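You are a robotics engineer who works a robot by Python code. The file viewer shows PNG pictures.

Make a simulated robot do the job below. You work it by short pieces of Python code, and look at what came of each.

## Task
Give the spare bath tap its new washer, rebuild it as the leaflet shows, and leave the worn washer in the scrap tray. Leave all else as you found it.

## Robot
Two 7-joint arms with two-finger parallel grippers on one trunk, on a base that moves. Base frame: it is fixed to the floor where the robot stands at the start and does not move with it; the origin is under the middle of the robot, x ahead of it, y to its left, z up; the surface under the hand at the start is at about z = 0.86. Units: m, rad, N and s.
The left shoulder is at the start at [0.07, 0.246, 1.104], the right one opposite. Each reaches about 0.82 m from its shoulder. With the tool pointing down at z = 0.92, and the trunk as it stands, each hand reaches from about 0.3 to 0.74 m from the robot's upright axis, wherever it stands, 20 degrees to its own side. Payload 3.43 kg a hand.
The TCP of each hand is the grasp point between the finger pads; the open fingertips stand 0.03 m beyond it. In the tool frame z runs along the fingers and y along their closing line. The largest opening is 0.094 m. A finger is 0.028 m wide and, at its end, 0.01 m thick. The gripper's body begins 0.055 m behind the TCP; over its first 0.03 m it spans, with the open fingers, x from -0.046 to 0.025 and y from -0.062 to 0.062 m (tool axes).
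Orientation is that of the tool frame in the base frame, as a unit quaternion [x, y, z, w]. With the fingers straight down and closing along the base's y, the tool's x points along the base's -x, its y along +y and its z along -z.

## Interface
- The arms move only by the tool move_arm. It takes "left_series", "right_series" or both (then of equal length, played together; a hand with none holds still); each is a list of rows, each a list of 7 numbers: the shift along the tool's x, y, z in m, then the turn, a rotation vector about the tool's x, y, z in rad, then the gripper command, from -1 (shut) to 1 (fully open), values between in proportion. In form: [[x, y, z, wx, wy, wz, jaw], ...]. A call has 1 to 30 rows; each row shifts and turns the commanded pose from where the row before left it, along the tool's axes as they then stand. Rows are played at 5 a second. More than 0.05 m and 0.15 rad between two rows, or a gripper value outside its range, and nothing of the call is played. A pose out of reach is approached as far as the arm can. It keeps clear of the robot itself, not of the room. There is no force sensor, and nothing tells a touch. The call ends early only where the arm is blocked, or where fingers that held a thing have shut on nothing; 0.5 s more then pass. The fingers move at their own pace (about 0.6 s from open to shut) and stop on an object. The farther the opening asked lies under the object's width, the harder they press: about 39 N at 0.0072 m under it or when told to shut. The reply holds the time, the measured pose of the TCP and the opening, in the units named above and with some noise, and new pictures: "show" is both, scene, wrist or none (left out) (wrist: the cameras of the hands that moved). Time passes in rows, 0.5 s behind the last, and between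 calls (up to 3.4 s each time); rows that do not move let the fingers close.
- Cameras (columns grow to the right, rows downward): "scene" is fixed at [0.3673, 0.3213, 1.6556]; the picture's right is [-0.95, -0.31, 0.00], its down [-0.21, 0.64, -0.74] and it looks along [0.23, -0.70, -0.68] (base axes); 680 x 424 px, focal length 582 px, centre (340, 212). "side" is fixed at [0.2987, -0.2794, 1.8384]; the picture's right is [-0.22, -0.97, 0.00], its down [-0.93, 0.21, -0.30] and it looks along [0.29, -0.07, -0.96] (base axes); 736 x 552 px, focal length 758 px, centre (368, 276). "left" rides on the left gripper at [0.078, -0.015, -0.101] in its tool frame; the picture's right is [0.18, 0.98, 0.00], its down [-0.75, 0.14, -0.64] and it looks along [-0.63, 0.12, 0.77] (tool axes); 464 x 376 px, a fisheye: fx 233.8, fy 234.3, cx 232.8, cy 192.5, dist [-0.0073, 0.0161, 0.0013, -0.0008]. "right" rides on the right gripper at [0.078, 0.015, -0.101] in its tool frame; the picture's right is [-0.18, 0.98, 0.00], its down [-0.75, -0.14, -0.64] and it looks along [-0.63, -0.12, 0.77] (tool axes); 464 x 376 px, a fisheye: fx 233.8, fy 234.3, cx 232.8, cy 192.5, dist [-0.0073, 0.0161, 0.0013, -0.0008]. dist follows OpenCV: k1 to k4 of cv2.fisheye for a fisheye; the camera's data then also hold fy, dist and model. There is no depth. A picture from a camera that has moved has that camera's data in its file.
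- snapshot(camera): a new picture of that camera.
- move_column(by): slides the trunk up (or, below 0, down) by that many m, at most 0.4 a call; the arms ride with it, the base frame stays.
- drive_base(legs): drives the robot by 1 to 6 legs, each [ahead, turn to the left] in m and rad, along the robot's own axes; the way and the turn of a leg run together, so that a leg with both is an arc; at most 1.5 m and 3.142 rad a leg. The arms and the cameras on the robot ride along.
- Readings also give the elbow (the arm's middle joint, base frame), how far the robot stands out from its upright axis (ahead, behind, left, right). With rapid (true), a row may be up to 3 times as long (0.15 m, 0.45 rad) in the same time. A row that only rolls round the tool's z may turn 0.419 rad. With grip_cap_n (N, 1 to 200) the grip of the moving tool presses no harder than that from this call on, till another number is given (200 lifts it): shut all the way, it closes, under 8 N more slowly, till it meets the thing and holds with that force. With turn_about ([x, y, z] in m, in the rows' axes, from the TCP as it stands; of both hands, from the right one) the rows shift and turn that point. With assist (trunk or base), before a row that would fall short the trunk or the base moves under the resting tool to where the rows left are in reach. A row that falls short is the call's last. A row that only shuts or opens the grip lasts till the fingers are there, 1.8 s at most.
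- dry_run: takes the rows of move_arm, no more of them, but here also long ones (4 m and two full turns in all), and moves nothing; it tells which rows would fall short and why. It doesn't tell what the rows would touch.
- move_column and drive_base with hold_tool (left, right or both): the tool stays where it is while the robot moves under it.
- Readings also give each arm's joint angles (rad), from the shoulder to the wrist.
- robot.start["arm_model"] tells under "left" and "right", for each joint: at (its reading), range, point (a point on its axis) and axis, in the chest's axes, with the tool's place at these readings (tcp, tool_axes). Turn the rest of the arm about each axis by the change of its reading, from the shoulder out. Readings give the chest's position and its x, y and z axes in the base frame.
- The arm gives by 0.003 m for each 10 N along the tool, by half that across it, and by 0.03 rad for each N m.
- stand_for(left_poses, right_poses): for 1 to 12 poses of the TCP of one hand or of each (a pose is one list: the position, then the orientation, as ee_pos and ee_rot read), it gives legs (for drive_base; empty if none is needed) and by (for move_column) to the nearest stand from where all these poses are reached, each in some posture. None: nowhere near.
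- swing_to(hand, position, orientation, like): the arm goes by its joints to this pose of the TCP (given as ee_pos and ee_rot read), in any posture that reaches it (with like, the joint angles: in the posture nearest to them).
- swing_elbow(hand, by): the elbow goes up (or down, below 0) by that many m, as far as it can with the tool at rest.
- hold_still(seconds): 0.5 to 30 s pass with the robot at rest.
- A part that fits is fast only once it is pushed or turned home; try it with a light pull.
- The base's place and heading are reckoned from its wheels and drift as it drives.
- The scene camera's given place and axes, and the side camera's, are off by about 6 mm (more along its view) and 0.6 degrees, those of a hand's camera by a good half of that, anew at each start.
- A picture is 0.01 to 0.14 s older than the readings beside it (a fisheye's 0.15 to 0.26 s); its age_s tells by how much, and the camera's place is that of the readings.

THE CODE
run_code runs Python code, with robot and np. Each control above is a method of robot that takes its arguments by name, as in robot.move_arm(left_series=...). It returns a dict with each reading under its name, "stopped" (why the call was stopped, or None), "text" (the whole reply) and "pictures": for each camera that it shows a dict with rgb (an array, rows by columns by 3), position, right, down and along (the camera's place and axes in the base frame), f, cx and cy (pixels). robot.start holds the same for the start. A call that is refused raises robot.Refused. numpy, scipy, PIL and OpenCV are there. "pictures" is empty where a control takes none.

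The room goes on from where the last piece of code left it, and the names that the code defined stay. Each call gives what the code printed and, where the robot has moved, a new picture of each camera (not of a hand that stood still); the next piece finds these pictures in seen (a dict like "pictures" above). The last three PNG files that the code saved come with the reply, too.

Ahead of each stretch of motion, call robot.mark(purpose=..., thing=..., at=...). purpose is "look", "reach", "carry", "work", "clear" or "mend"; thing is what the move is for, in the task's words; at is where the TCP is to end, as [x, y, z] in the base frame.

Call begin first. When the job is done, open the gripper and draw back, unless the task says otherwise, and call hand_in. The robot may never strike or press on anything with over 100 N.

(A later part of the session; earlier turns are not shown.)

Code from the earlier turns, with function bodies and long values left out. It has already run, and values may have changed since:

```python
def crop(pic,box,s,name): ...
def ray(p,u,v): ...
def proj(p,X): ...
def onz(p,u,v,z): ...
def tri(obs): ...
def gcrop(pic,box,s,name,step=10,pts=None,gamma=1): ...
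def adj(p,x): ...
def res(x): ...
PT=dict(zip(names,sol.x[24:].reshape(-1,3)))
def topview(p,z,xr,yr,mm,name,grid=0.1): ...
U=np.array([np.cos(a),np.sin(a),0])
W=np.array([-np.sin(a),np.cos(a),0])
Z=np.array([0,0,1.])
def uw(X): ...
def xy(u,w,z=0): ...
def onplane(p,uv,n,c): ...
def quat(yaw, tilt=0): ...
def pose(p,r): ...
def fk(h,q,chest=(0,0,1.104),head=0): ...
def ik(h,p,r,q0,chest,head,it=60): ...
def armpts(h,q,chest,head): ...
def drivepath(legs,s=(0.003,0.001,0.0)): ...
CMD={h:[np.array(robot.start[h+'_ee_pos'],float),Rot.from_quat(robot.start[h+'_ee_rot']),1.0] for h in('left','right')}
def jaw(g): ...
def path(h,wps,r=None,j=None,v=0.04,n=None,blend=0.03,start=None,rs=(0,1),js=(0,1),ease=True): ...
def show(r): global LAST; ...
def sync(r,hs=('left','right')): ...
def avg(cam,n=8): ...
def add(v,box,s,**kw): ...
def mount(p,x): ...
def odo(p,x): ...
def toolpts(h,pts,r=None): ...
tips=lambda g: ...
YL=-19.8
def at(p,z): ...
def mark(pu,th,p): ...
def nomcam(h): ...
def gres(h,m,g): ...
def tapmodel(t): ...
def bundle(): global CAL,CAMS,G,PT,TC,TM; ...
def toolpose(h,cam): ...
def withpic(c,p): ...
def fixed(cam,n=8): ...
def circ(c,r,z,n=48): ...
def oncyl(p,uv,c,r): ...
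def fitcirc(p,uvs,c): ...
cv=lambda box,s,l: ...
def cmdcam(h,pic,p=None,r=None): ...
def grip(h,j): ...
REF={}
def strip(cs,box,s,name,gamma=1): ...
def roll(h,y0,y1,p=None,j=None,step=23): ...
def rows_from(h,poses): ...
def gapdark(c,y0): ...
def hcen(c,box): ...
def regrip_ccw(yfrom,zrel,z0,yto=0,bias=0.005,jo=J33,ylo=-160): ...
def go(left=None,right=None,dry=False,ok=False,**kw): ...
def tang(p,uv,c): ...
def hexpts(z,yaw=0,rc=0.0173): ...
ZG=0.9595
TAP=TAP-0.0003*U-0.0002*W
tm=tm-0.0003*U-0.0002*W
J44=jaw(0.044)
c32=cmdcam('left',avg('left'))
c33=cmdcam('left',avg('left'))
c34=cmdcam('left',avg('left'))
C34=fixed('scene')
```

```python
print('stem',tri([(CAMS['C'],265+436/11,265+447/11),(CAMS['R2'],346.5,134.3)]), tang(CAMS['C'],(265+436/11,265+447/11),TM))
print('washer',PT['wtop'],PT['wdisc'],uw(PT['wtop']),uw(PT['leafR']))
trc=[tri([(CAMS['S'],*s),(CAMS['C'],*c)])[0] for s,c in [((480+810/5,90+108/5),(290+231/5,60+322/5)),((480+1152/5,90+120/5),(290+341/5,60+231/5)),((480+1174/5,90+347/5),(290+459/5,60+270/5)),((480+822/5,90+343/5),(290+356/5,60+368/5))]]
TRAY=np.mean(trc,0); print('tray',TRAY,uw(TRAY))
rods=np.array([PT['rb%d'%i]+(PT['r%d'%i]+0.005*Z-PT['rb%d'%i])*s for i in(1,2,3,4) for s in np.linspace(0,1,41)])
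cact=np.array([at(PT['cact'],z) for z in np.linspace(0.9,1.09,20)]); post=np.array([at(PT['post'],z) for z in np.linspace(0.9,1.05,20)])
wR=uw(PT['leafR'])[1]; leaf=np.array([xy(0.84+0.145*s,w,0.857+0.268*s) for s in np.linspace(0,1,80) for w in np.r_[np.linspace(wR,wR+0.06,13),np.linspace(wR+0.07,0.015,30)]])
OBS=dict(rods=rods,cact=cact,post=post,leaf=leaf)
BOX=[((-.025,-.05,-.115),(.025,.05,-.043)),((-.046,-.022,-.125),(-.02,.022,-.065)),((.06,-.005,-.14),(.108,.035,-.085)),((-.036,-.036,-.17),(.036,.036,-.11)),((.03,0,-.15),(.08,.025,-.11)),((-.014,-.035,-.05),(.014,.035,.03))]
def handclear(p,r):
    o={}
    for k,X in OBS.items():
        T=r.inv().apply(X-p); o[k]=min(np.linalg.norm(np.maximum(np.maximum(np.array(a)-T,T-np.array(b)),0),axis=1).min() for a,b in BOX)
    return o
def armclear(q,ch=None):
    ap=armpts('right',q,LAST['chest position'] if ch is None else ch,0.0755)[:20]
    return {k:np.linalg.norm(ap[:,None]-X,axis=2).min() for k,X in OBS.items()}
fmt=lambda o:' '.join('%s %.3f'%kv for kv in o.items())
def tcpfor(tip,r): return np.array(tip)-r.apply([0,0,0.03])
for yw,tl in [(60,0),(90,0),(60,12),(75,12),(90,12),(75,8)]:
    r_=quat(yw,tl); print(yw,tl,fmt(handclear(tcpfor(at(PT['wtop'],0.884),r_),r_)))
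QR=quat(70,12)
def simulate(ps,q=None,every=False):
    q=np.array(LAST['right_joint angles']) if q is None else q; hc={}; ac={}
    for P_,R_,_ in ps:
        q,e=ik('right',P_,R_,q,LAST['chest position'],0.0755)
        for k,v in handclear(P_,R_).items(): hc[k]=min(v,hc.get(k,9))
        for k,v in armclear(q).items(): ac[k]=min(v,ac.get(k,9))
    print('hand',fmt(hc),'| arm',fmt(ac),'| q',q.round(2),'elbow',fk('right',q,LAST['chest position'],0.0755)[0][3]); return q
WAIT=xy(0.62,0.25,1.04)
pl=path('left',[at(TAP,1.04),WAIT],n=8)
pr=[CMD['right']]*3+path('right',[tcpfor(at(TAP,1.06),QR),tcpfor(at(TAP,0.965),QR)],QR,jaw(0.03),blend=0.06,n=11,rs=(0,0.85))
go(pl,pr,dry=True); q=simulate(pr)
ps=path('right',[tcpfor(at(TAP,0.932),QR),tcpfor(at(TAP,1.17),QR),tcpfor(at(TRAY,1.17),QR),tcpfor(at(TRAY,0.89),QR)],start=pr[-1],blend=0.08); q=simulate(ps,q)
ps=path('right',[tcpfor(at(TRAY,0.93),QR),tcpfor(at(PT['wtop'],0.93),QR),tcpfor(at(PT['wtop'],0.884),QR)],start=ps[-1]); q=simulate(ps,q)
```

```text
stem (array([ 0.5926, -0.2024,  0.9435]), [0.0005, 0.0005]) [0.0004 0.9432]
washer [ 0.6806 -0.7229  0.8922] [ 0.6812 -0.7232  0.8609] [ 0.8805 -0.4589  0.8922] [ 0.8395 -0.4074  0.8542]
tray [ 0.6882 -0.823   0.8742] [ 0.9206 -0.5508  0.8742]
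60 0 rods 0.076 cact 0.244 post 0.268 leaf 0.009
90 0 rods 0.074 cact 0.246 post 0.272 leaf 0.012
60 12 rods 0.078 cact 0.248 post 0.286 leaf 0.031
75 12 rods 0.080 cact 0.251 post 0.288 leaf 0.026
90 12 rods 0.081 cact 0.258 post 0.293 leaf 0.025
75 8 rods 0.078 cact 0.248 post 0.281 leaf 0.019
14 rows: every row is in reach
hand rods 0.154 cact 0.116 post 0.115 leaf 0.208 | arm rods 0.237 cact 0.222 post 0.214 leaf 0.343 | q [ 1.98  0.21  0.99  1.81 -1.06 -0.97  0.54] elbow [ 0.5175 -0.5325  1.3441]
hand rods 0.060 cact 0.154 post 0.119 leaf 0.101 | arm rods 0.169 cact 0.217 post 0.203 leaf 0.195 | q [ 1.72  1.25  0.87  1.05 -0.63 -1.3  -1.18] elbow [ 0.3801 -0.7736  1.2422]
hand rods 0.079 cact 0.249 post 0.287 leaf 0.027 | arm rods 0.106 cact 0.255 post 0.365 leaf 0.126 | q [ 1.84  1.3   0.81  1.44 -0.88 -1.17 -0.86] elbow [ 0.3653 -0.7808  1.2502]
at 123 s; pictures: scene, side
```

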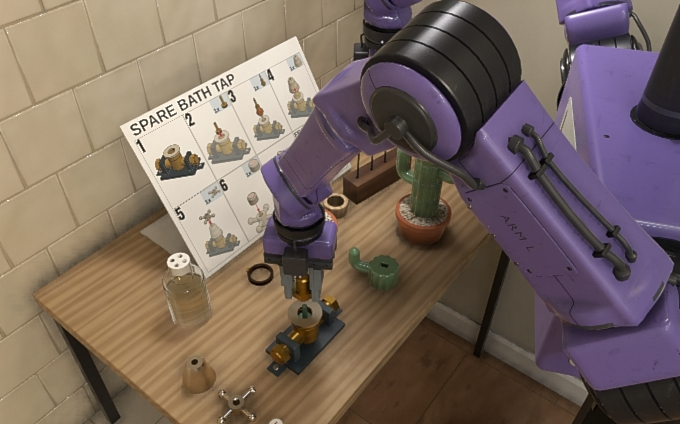

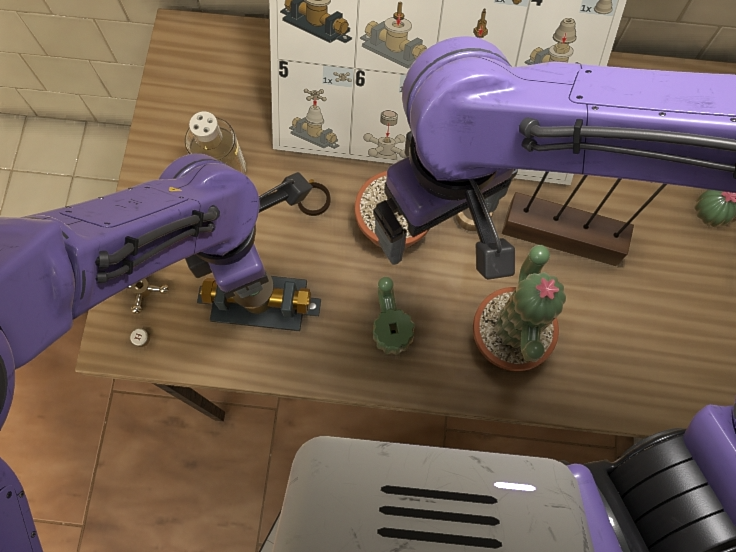

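```python
mark('reach','worn washer',tcpfor(at(TAP,0.96),QR))
pr=[CMD['right']]*3+path('right',[tcpfor(at(TAP,1.06),QR),tcpfor(at(TAP,0.96),QR)],QR,jaw(0.028),blend=0.06,n=11,rs=(0,0.85))
r=go(pl,pr+[pr[-1]])
d1=cmdcam('right',avg('right'))
def tappts(c): return np.r_[tm[5:]+np.r_[c[:2]-TAP[:2],0],circ(c,0.027,0.9265),circ(c,0.0115,0.9265,24),circ(c,0.0035,0.9432,10)]+c[2]*Z
gcrop(d1,(160,40,310,210),7,'a.png',pts=tappts(TAP)); gcrop(fixed('scene'),(265,265,345,350),10,'b.png')
```

```text
t 126.6 stopped None base [0.1596, -0.2745, 0.075] chest [0.1556, -0.2748, 1.2358]
left [0.6688 0.0342 1.0376] err mm [ 1.1  2.  -2.4] rot [-0.     0.003  0.   ] gap 0.0296 q [2.423, 0.372, 0.244, 1.66, -0.3, -1.037, 2.288] elb [0.3989, 0.0873, 1.4207]
right [ 0.59   -0.2082  0.9909] err mm [0.2 0.1 1.6] rot [-0.002 -0.     0.003] gap 0.028 q [1.958, 0.239, 1.025, 1.815, -1.065, -1.016, 0.552] elb [0.5179, -0.5403, 1.33]
at 127 s; pictures: scene, right, left, side, a.png, b.png
```

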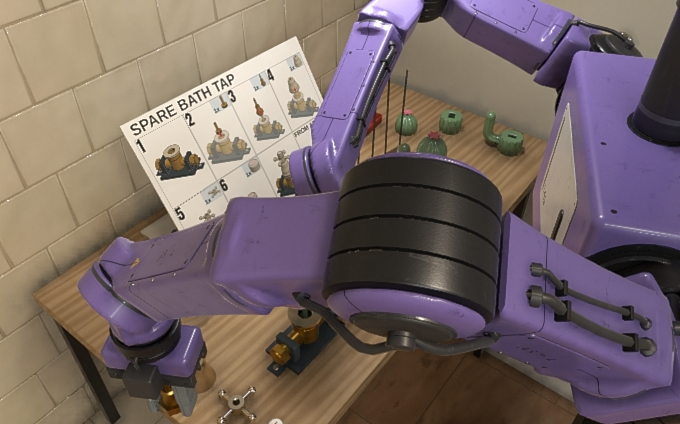

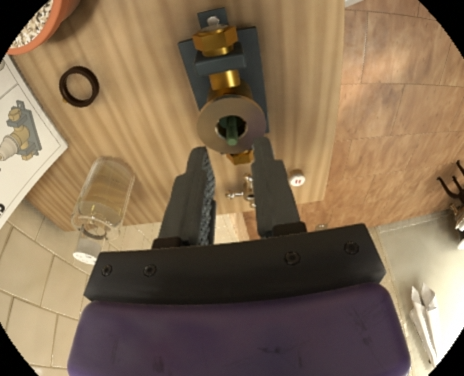

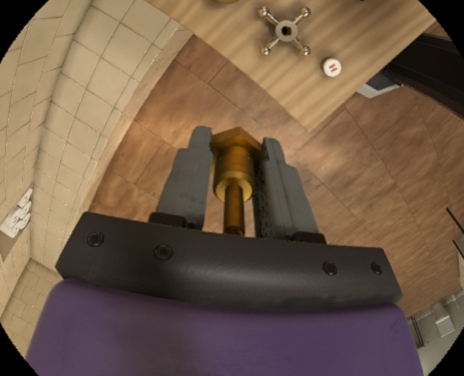

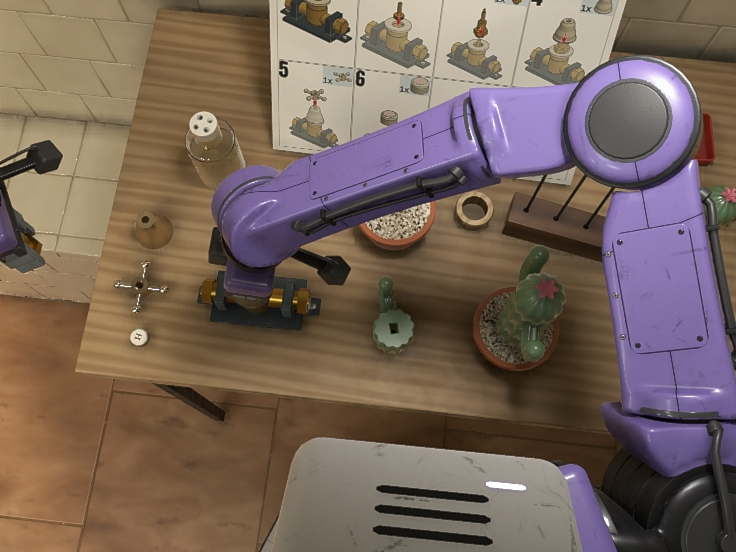

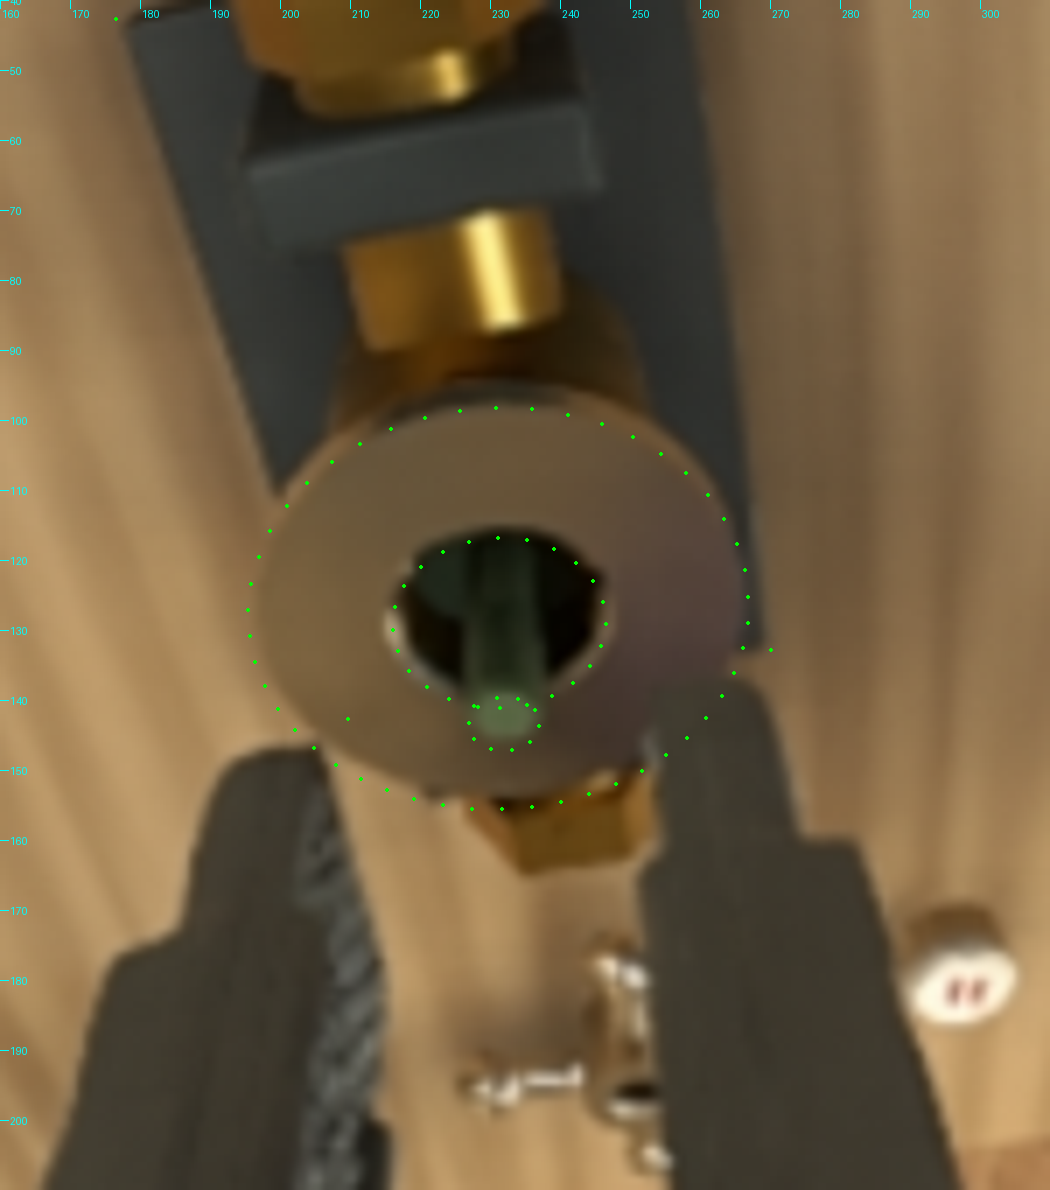

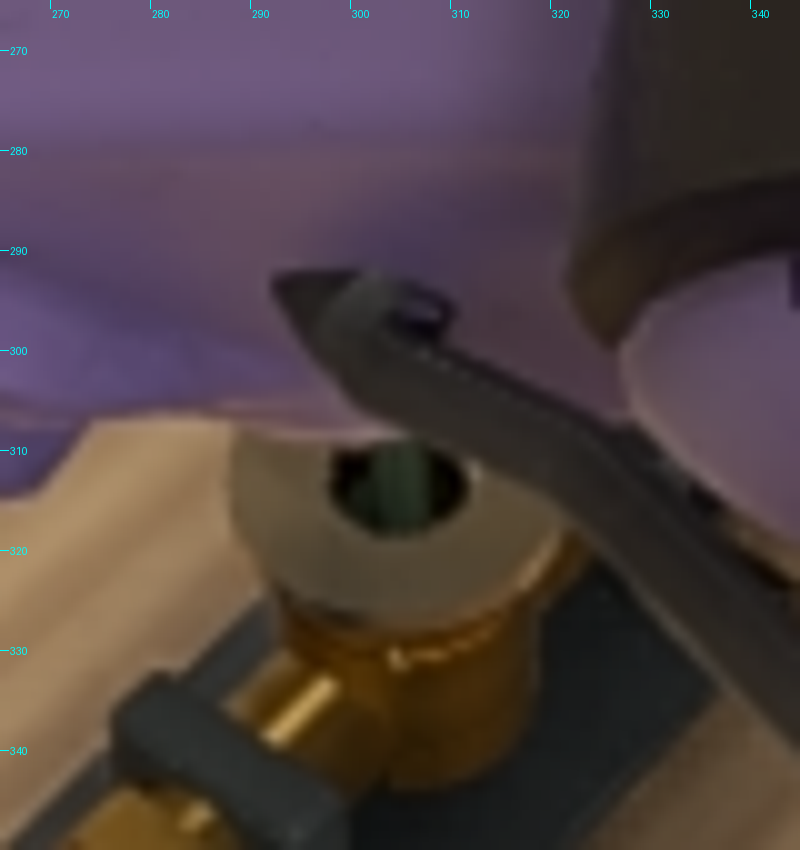

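```python
ZW=0.9308; TAPR=TAP.copy()
mark('reach','worn washer',tcpfor(at(TAPR,ZW),QR))
ps=path('right',[tcpfor(at(TAPR,ZW),QR)],QR,jaw(0.02),n=4)
r=go(None,ps+[ps[-1],[ps[-1][0],QR,-1]],grip_cap_n=20)
REF['w_seat']=cmdcam('right',avg('right'))
mark('carry','worn washer',tcpfor(at(TAPR,0.96),QR))
r=go(None,path('right',[tcpfor(at(TAPR,0.96),QR)],n=5))
REF['w_up']=cmdcam('right',avg('right'))
gcrop(REF['w_seat'],(170,70,300,210),6,'a.png',pts=tappts(TAP-0.0013*Z)); gcrop(REF['w_up'],(170,70,300,210),7,'b.png',pts=tappts(TAP-0.0013*Z))
```

```text
t 128.5 stopped None base [0.1596, -0.2745, 0.075] chest [0.1553, -0.2744, 1.2365]
left [0.6687 0.0339 1.0377] err mm [ 1.   1.7 -2.3] rot [-0.     0.003  0.   ] gap 0.0296 q [2.421, 0.372, 0.244, 1.66, -0.302, -1.035, 2.288] elb [0.4008, 0.0874, 1.425]
right [ 0.5907 -0.2084  0.9629] err mm [ 0.9 -0.1  2.8] rot [-0.005  0.003  0.001] gap 0.0064 q [1.899, 0.218, 0.997, 1.789, -1.136, -0.972, 0.56] elb [0.522, -0.5333, 1.3133]
t 129.9 stopped None base [0.1596, -0.2745, 0.075] chest [0.1553, -0.2745, 1.2365]
left [0.6687 0.0339 1.0378] err mm [ 1.   1.7 -2.2] rot [-0.     0.003  0.   ] gap 0.0296 q [2.421, 0.372, 0.244, 1.66, -0.302, -1.035, 2.288] elb [0.4008, 0.0874, 1.425]
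right [ 0.59   -0.2093  0.9891] err mm [ 0.2 -1.  -0.2] rot [-0.006  0.002  0.003] gap 0.0063 q [1.958, 0.236, 1.021, 1.81, -1.063, -1.012, 0.548] elb [0.5178, -0.5357, 1.3294]
at 130 s; pictures: scene, right, side, a.png, b.png
```

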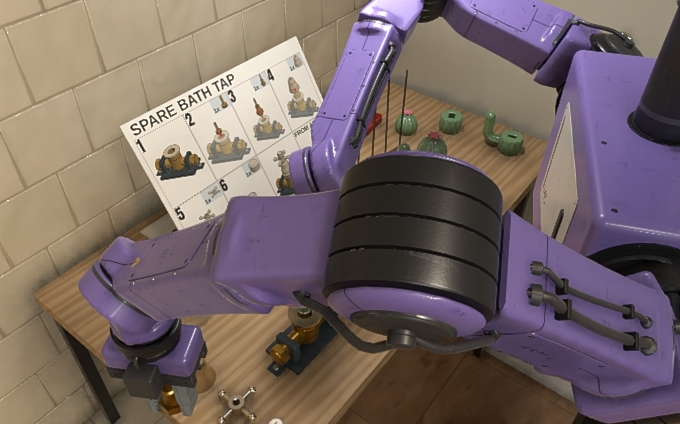

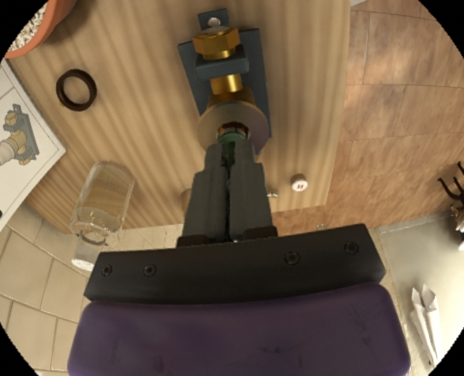

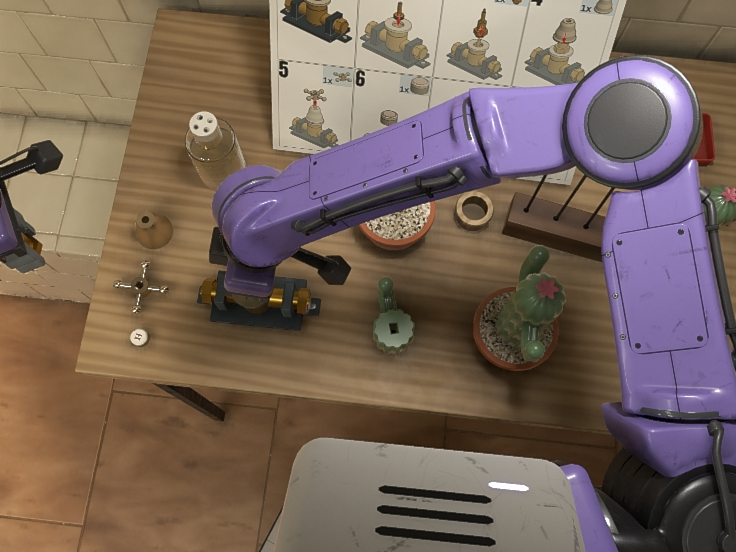

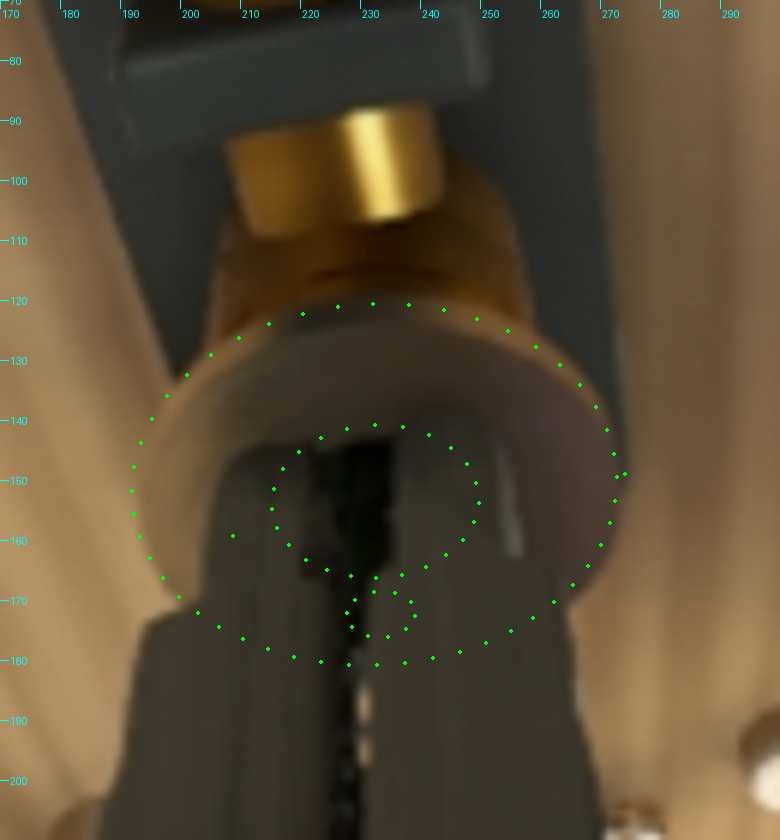

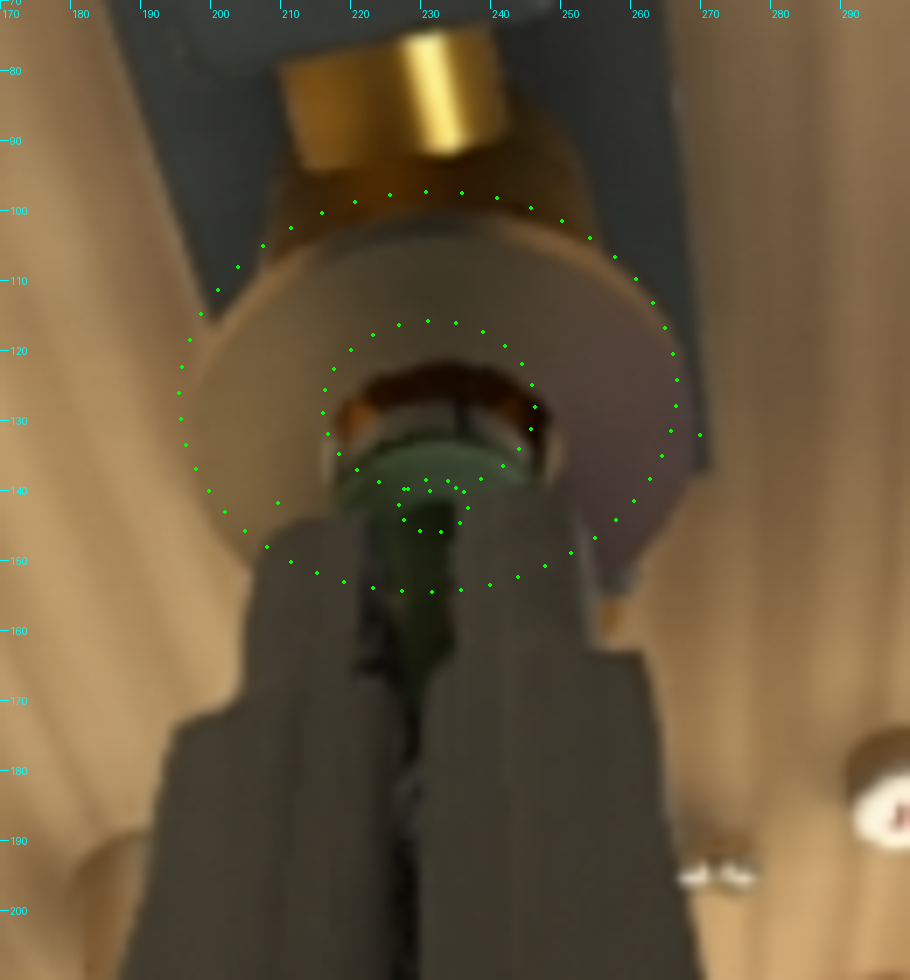

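```python
ps=path('right',[tcpfor(at(TAPR,1.175),QR),tcpfor(at(TRAY,1.175),QR),tcpfor(at(TRAY,0.93),QR)],blend=0.11,v=0.042)
simulate(ps); r=go(None,ps,dry=True)
wb=np.array([p+QR.apply([0,0,0.03])-0.027*Z for p,_,_ in ps]); print({k:np.linalg.norm(wb[:,None]-X,axis=2).min().round(3) for k,X in OBS.items()})
if 'every row' in r['text'] and len(ps)<=29:
    mark('carry','worn washer',tcpfor(at(TRAY,0.886),QR))
    r=go(None,ps+[ps[-1]])
    d2=cmdcam('right',avg('right'))
    print(fmt(armclear(r['right_joint angles'])))
    gcrop(d2,(60,20,400,260),4,'a.png',step=20,pts=trc+list(PT.values()))
```

```text
hand rods 0.065 cact 0.156 post 0.123 leaf 0.102 | arm rods 0.181 cact 0.219 post 0.225 leaf 0.201 | q [ 1.82  1.31  0.93  1.11 -0.69 -1.45 -1.06] elbow [ 0.3632 -0.78    1.2439]
25 rows: every row is in reach
{'rods': np.float64(0.054), 'cact': np.float64(0.18), 'post': np.float64(0.106), 'leaf': np.float64(0.122)}
t 135.3 stopped None base [0.1596, -0.2745, 0.075] chest [0.1556, -0.2748, 1.2362]
left [0.669  0.0344 1.0396] err mm [ 1.3  2.2 -0.4] rot [-0.     0.003  0.   ] gap 0.0296 q [2.423, 0.372, 0.244, 1.66, -0.3, -1.035, 2.288] elb [0.4008, 0.0874, 1.425]
right [ 0.6867 -0.8286  0.9608] err mm [0.6 0.2 1.5] rot [0.001 0.002 0.002] gap 0.0063 q [1.862, 1.304, 0.885, 1.117, -0.677, -1.443, -1.061] elb [0.363, -0.7793, 1.2441]
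rods 0.181 cact 0.254 post 0.466 leaf 0.200
at 135 s; pictures: scene, right, side, a.png
```

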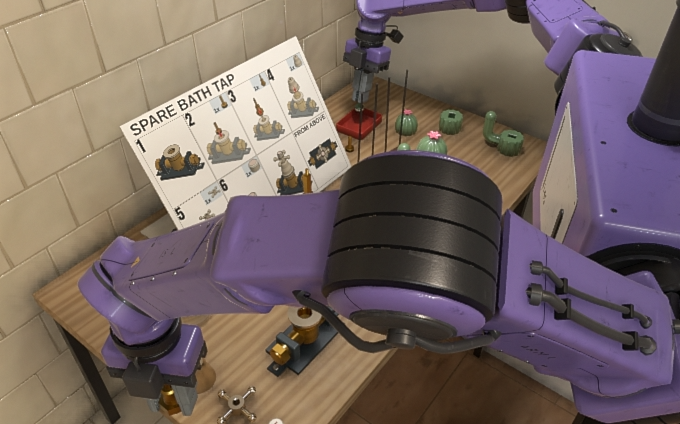

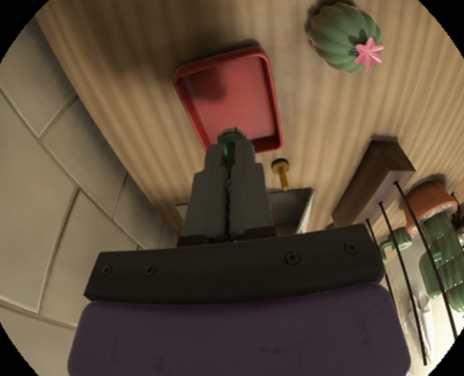

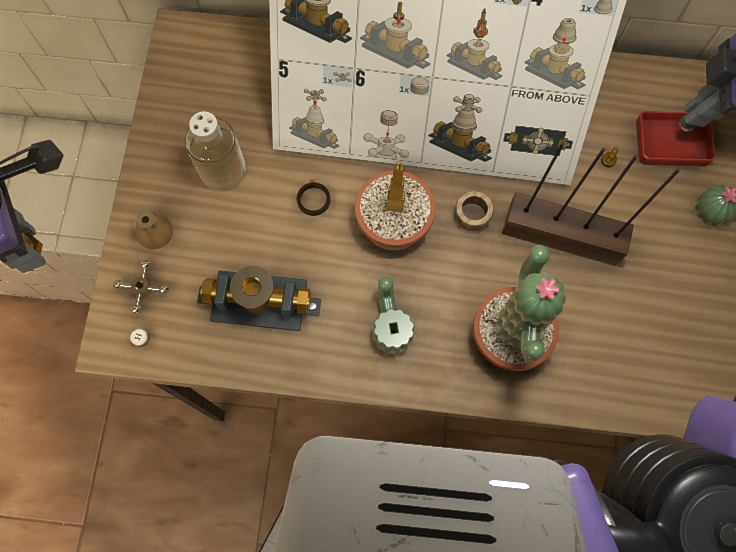

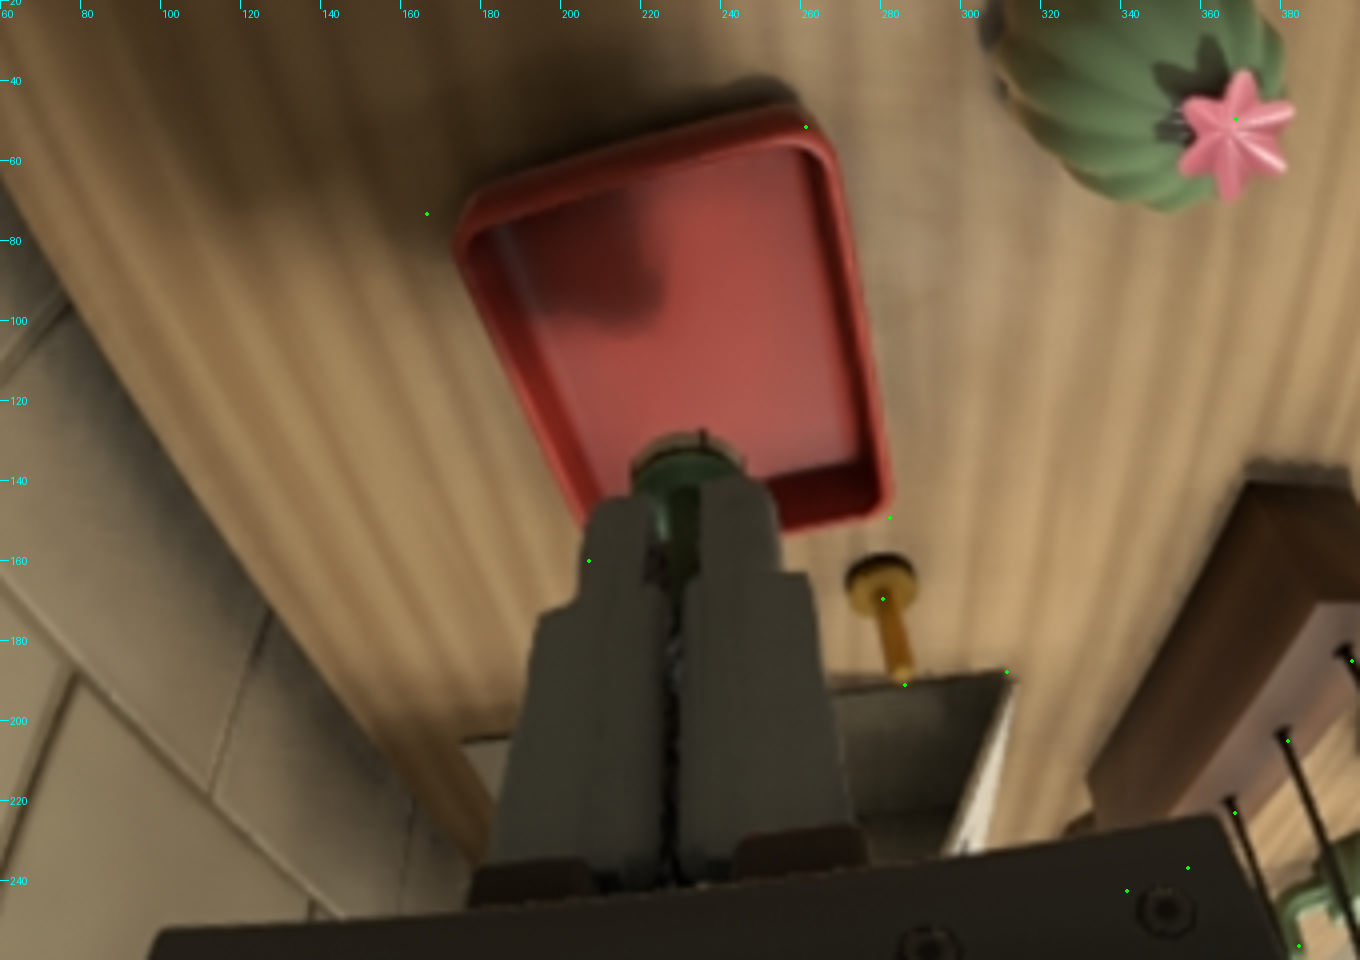

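```python
TR=TRAY-0.002*U+0.003*W
mark('carry','worn washer',tcpfor(at(TR,0.8855),QR))
p1=path('right',[tcpfor(at(TR,0.893),QR)],n=2,ease=False); p2=path('right',[tcpfor(at(TR,0.8855),QR)],n=3,ease=False,start=p1[-1])
r=go(None,p1+p2+[p2[-1]])
d3=cmdcam('right',avg('right'))
gcrop(d3,(160,60,380,260),6,'a.png',step=20,pts=list(PT.values())); gcrop(fixed('side'),(590,90,736,190),7,'b.png')
```

```text
t 136.6 stopped None base [0.1596, -0.2745, 0.075] chest [0.1556, -0.2745, 1.235]
left [0.6685 0.0349 1.0397] err mm [ 0.8  2.7 -0.3] rot [-0.     0.003  0.   ] gap 0.0296 q [2.424, 0.372, 0.244, 1.66, -0.298, -1.038, 2.29] elb [0.3989, 0.0887, 1.4202]
right [ 0.6847 -0.8247  0.9152] err mm [-0.5  0.6  0.4] rot [ 0.    -0.001  0.002] gap 0.0063 q [1.724, 1.264, 0.901, 1.079, -0.661, -1.318, -1.145] elb [0.3761, -0.7745, 1.2323]
at 137 s; pictures: scene, right, side, a.png, b.png
```

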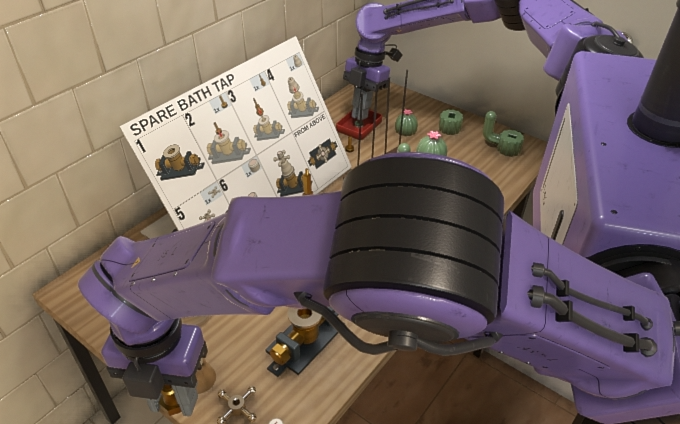

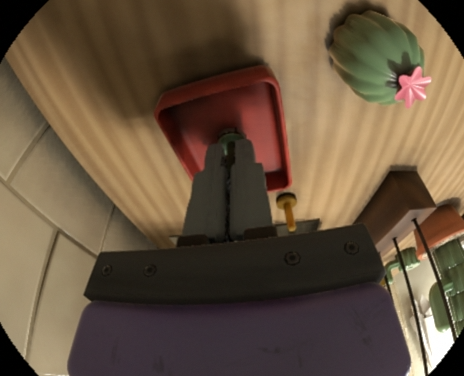

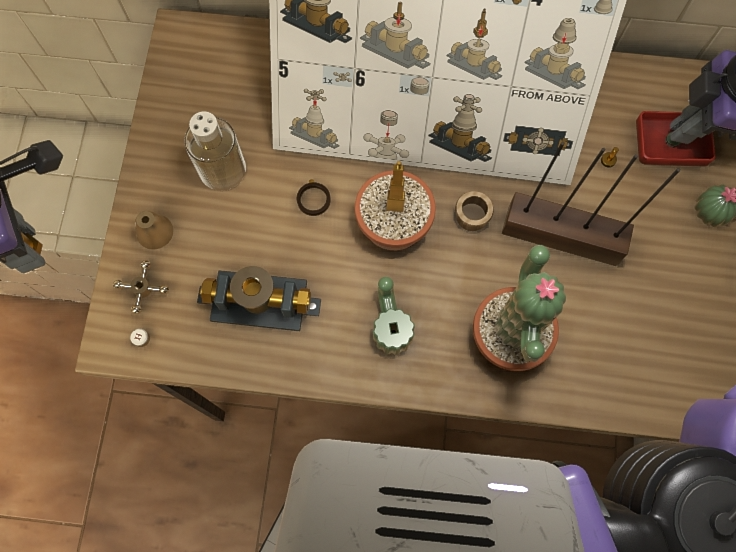

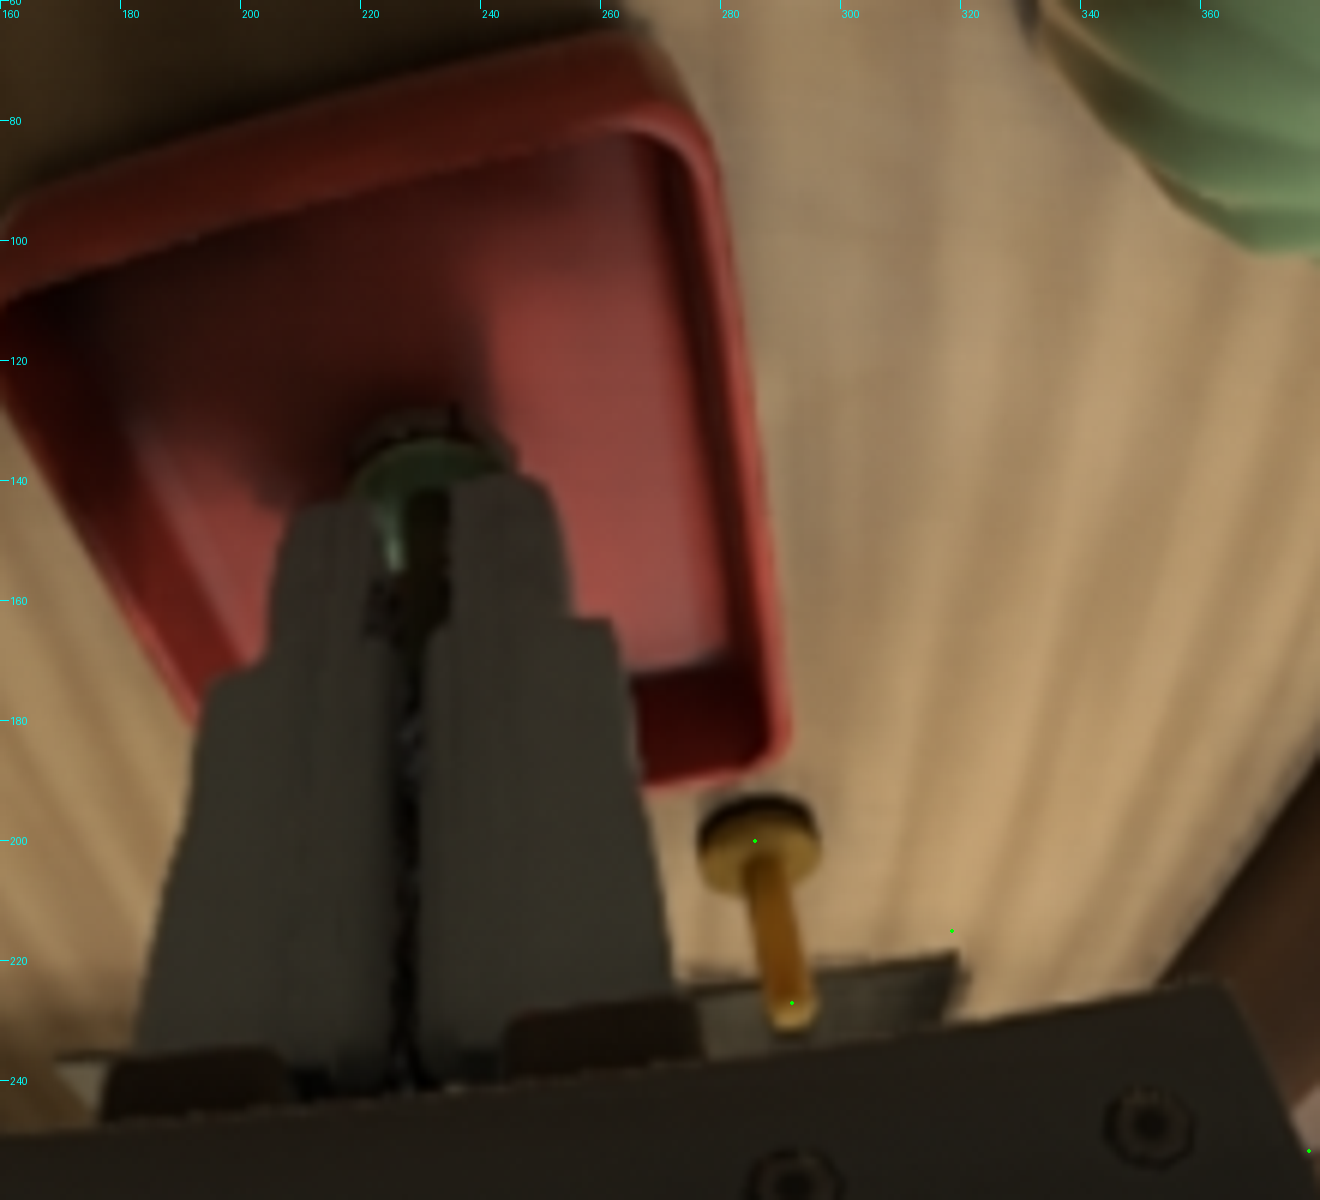

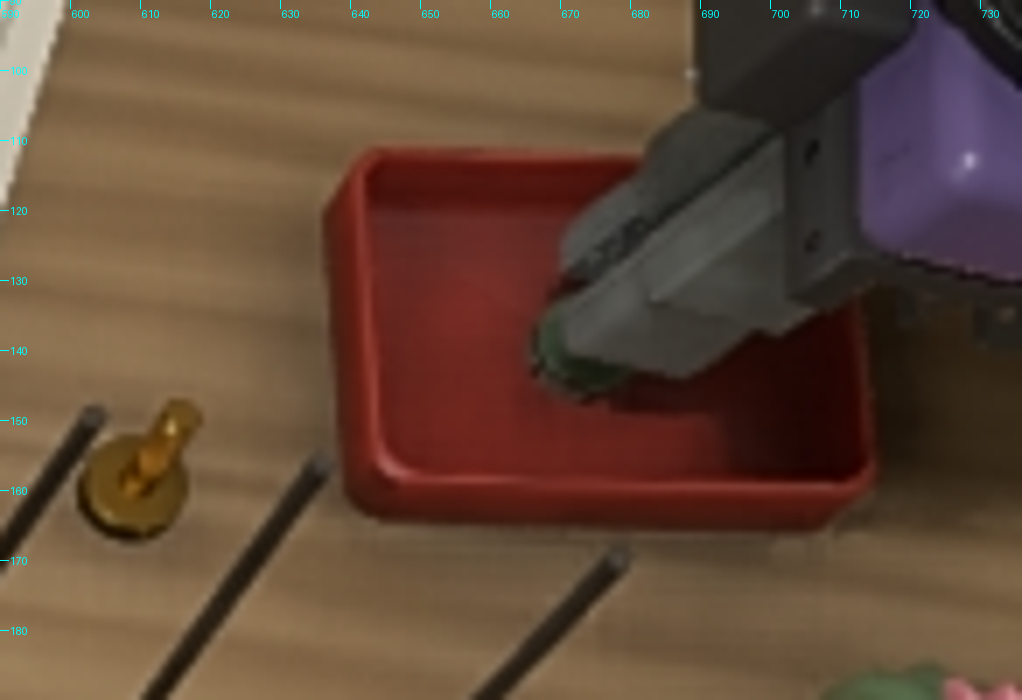

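```python
NW,e=tri([(d3,160+792/6,60+1013/6),(CAMS['S'],590+181/7,90+418/7)]); print(NW,e, tri([(d3,160+759/6,60+858/6),(CAMS['S'],590+134/7,90+484/7)]))
mark('clear','worn washer',tcpfor(at(TR,0.885),QR))
J22=jaw(0.022)
r=go(None,[[tcpfor(at(TR,0.885),QR),QR,-1],[tcpfor(at(TR,0.885),QR),QR,J22]])
ps=path('right',[tcpfor(at(TR,0.922),QR),tcpfor(at(NW,0.922),QR),tcpfor(at(NW,0.903),QR)],blend=0.018,v=0.025)
simulate(ps)
mark('reach','new washer',tcpfor(at(NW,0.883),QR))
r=go(None,ps+[ps[-1]]*2)
d4=cmdcam('right',avg('right')); print(fmt(armclear(r['right_joint angles'])))
wpts=lambda c:np.r_[circ(c,0.0035,c[2],10),circ(c,0.01,c[2]-0.031,24)]
gcrop(d4,(170,80,300,210),8,'a.png',pts=wpts(NW),gamma=0.7); gcrop(fixed('side'),(590,90,736,190),7,'b.png'); gcrop(fixed('scene'),(320,60,400,165),8,'c.png')
```

```text
[ 0.6804 -0.7222  0.8932] [0.0007, 0.0007] (array([ 0.6807, -0.7221,  0.8634]), [0.0007, 0.0007])
t 137.3 stopped None base [0.1596, -0.2745, 0.075] chest [0.1548, -0.2752, 1.2338]
left [0.6691 0.0343 1.0395] err mm [ 1.4  2.1 -0.5] rot [-0.     0.003  0.   ] gap 0.0296 q [2.424, 0.372, 0.244, 1.66, -0.298, -1.038, 2.29] elb [0.3989, 0.0887, 1.4202]
right [ 0.6858 -0.8253  0.9143] err mm [ 0.6  0.  -0. ] rot [-0.001  0.001  0.001] gap 0.0215 q [1.723, 1.264, 0.901, 1.079, -0.663, -1.314, -1.145] elb [0.3761, -0.7745, 1.2323]
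hand rods 0.078 cact 0.249 post 0.286 leaf 0.030 | arm rods 0.110 cact 0.250 post 0.367 leaf 0.132 | q [ 1.87  1.34  0.87  1.47 -0.89 -1.28 -0.8 ] elbow [ 0.3529 -0.7849  1.2419]
t 139.4 stopped None base [0.1596, -0.2745, 0.075] chest [0.1543, -0.2748, 1.2338]
left [0.6687 0.0346 1.0397] err mm [ 1.   2.4 -0.3] rot [-0.     0.003  0.   ] gap 0.0296 q [2.424, 0.372, 0.244, 1.66, -0.298, -1.038, 2.29] elb [0.3989, 0.0887, 1.4202]
right [ 0.6797 -0.7279  0.9337] err mm [1.5 0.2 1.4] rot [-0.001  0.001  0.002] gap 0.0215 q [1.901, 1.332, 0.84, 1.464, -0.881, -1.272, -0.805] elb [0.3547, -0.7828, 1.2416]
rods 0.110 cact 0.256 post 0.367 leaf 0.131
at 139 s; pictures: scene, right, side, a.png, b.png, c.png
```

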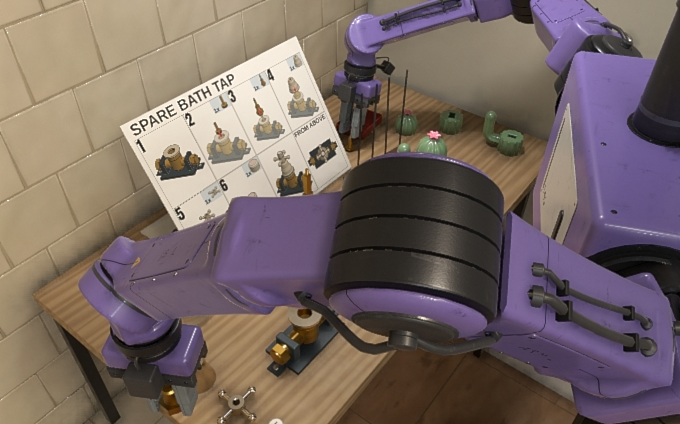

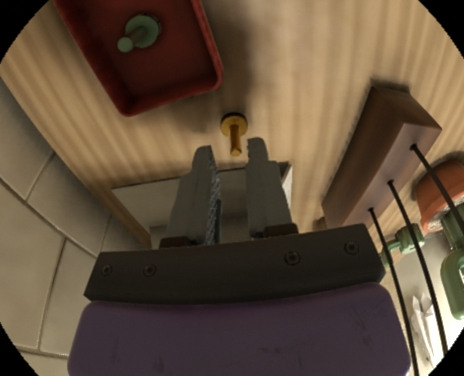

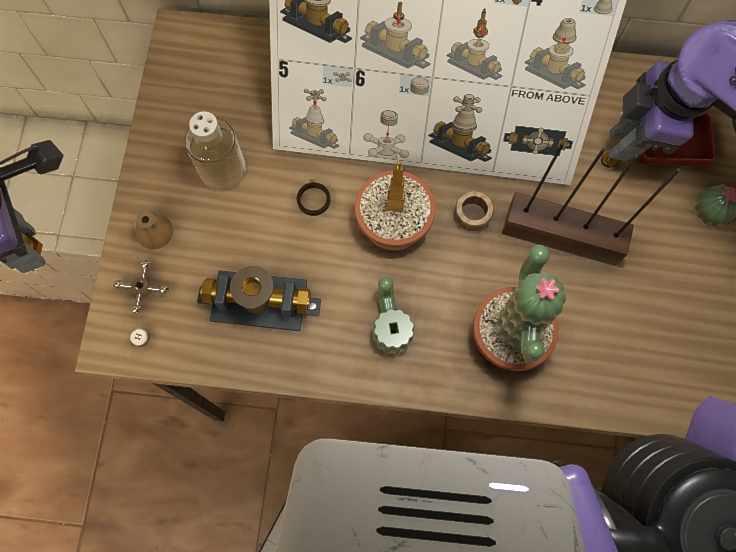

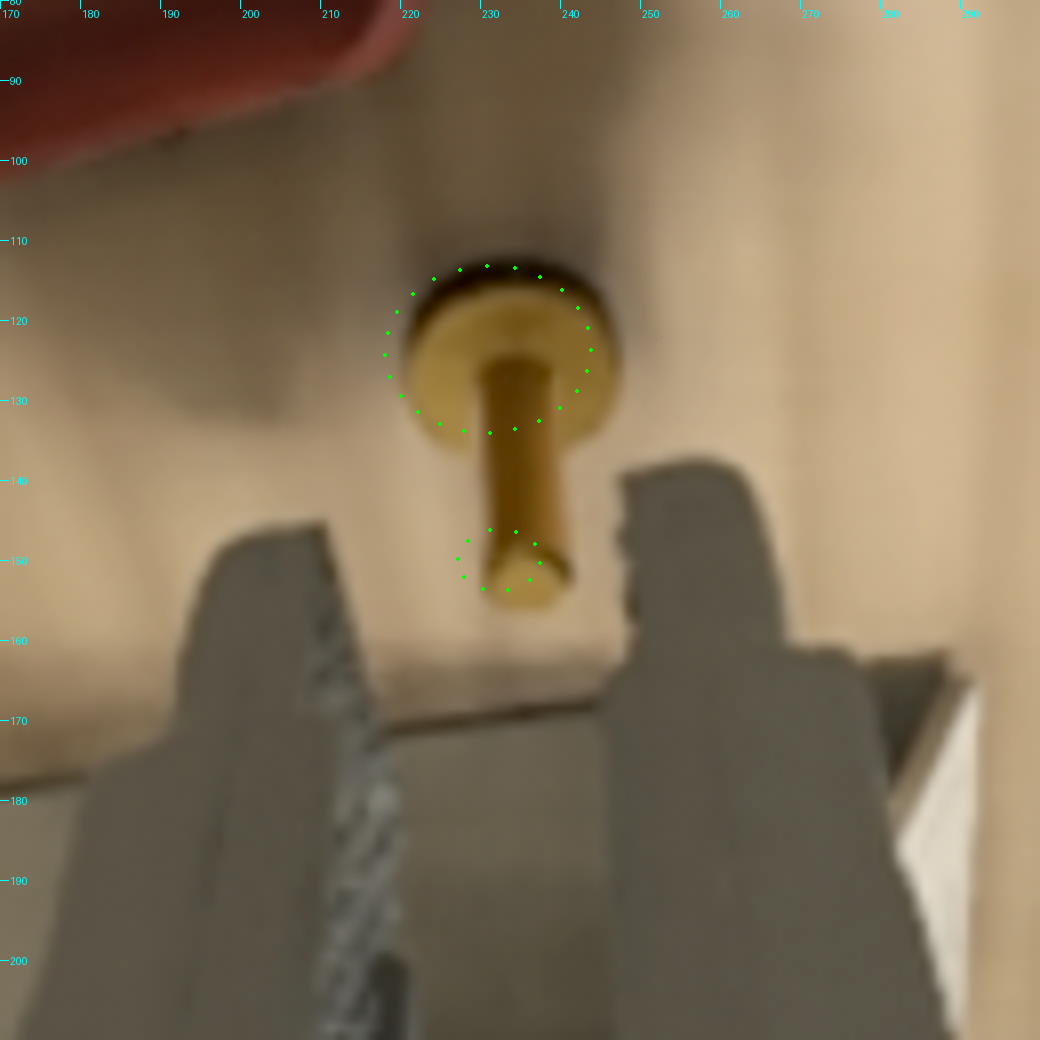

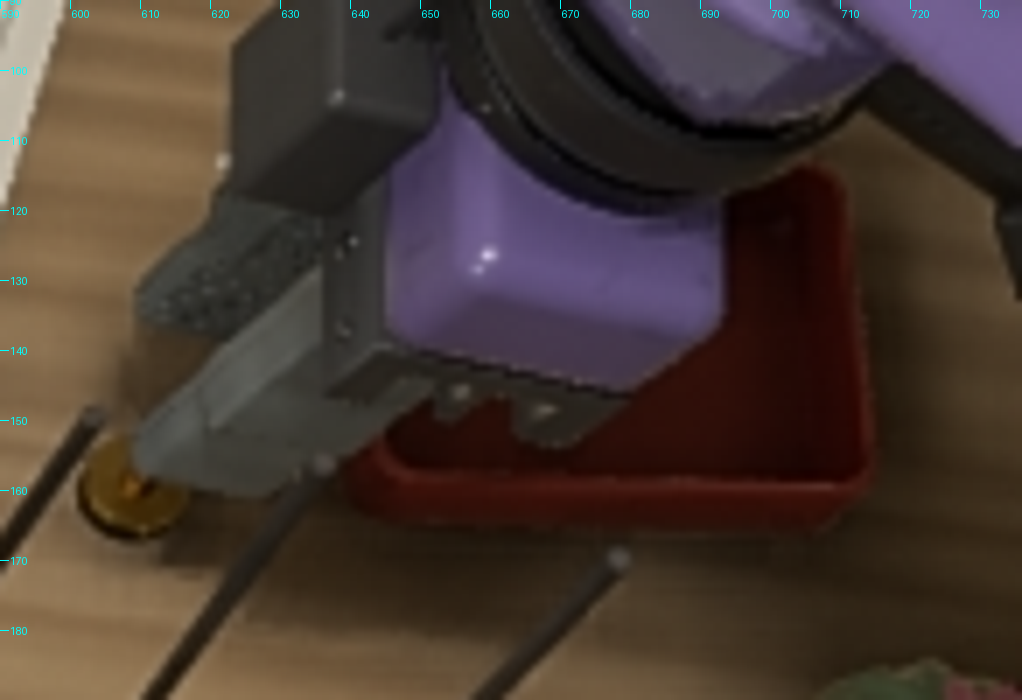

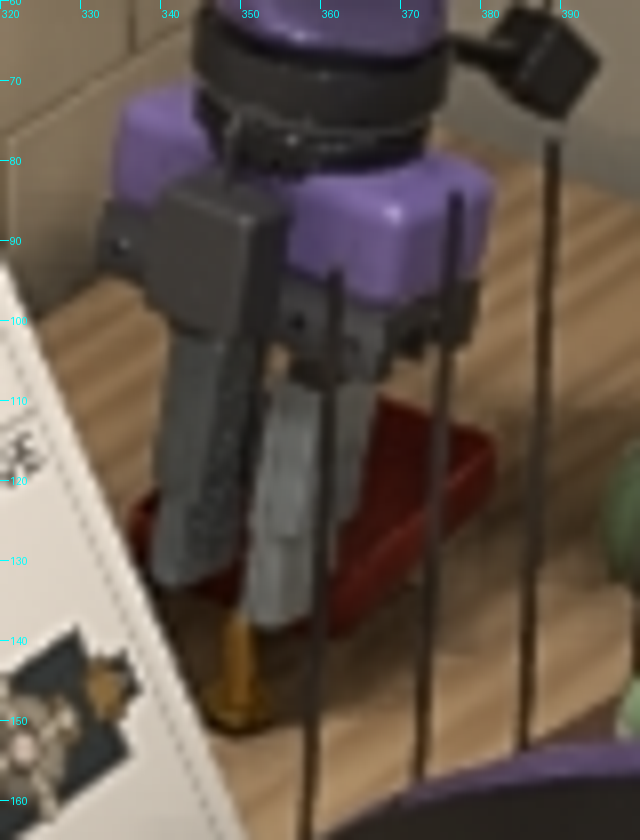

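```python
print(tri([(d3,160+792/6,60+1013/6),(d4,235.7,152.8)]), tri([(d3,160+759/6,60+858/6),(d4,170+512/8,80+375/8)]))
for z in (0.893,0.895,0.897): print(uw(onz(d4,235.7,152.8,z)),uw(onz(d4,234,126.9,z-0.03)),uw(onz(d3,292,228.8,z)))
print(uw(NW))
# the worn washer's stem top and disc, as it was held
print('held disc',uw(onz(d2,231,139.5,0.93+0.0112-0.03)-TRAY))
gcrop(d4,(90,0,230,130),7,'a.png',pts=[at(TR,0.8962),at(TR,0.8662)],gamma=0.6)
```

```text
(array([ 0.6818, -0.716 ,  0.8899]), [0.0007, 0.0007]) (array([ 0.6817, -0.7168,  0.8597]), [0.001, 0.001])
[ 0.8783 -0.4552  0.893 ] [ 0.8783 -0.4556  0.863 ] [ 0.8805 -0.4573  0.893 ]
[ 0.8781 -0.4569  0.895 ] [ 0.8781 -0.457   0.865 ] [ 0.881  -0.4611  0.895 ]
[ 0.8778 -0.4587  0.897 ] [ 0.8779 -0.4584  0.867 ] [ 0.8814 -0.4649  0.897 ]
[ 0.88   -0.4583  0.8932]
held disc [ 0.0003 -0.0021  0.037 ]
at 139 s; pictures: a.png
```

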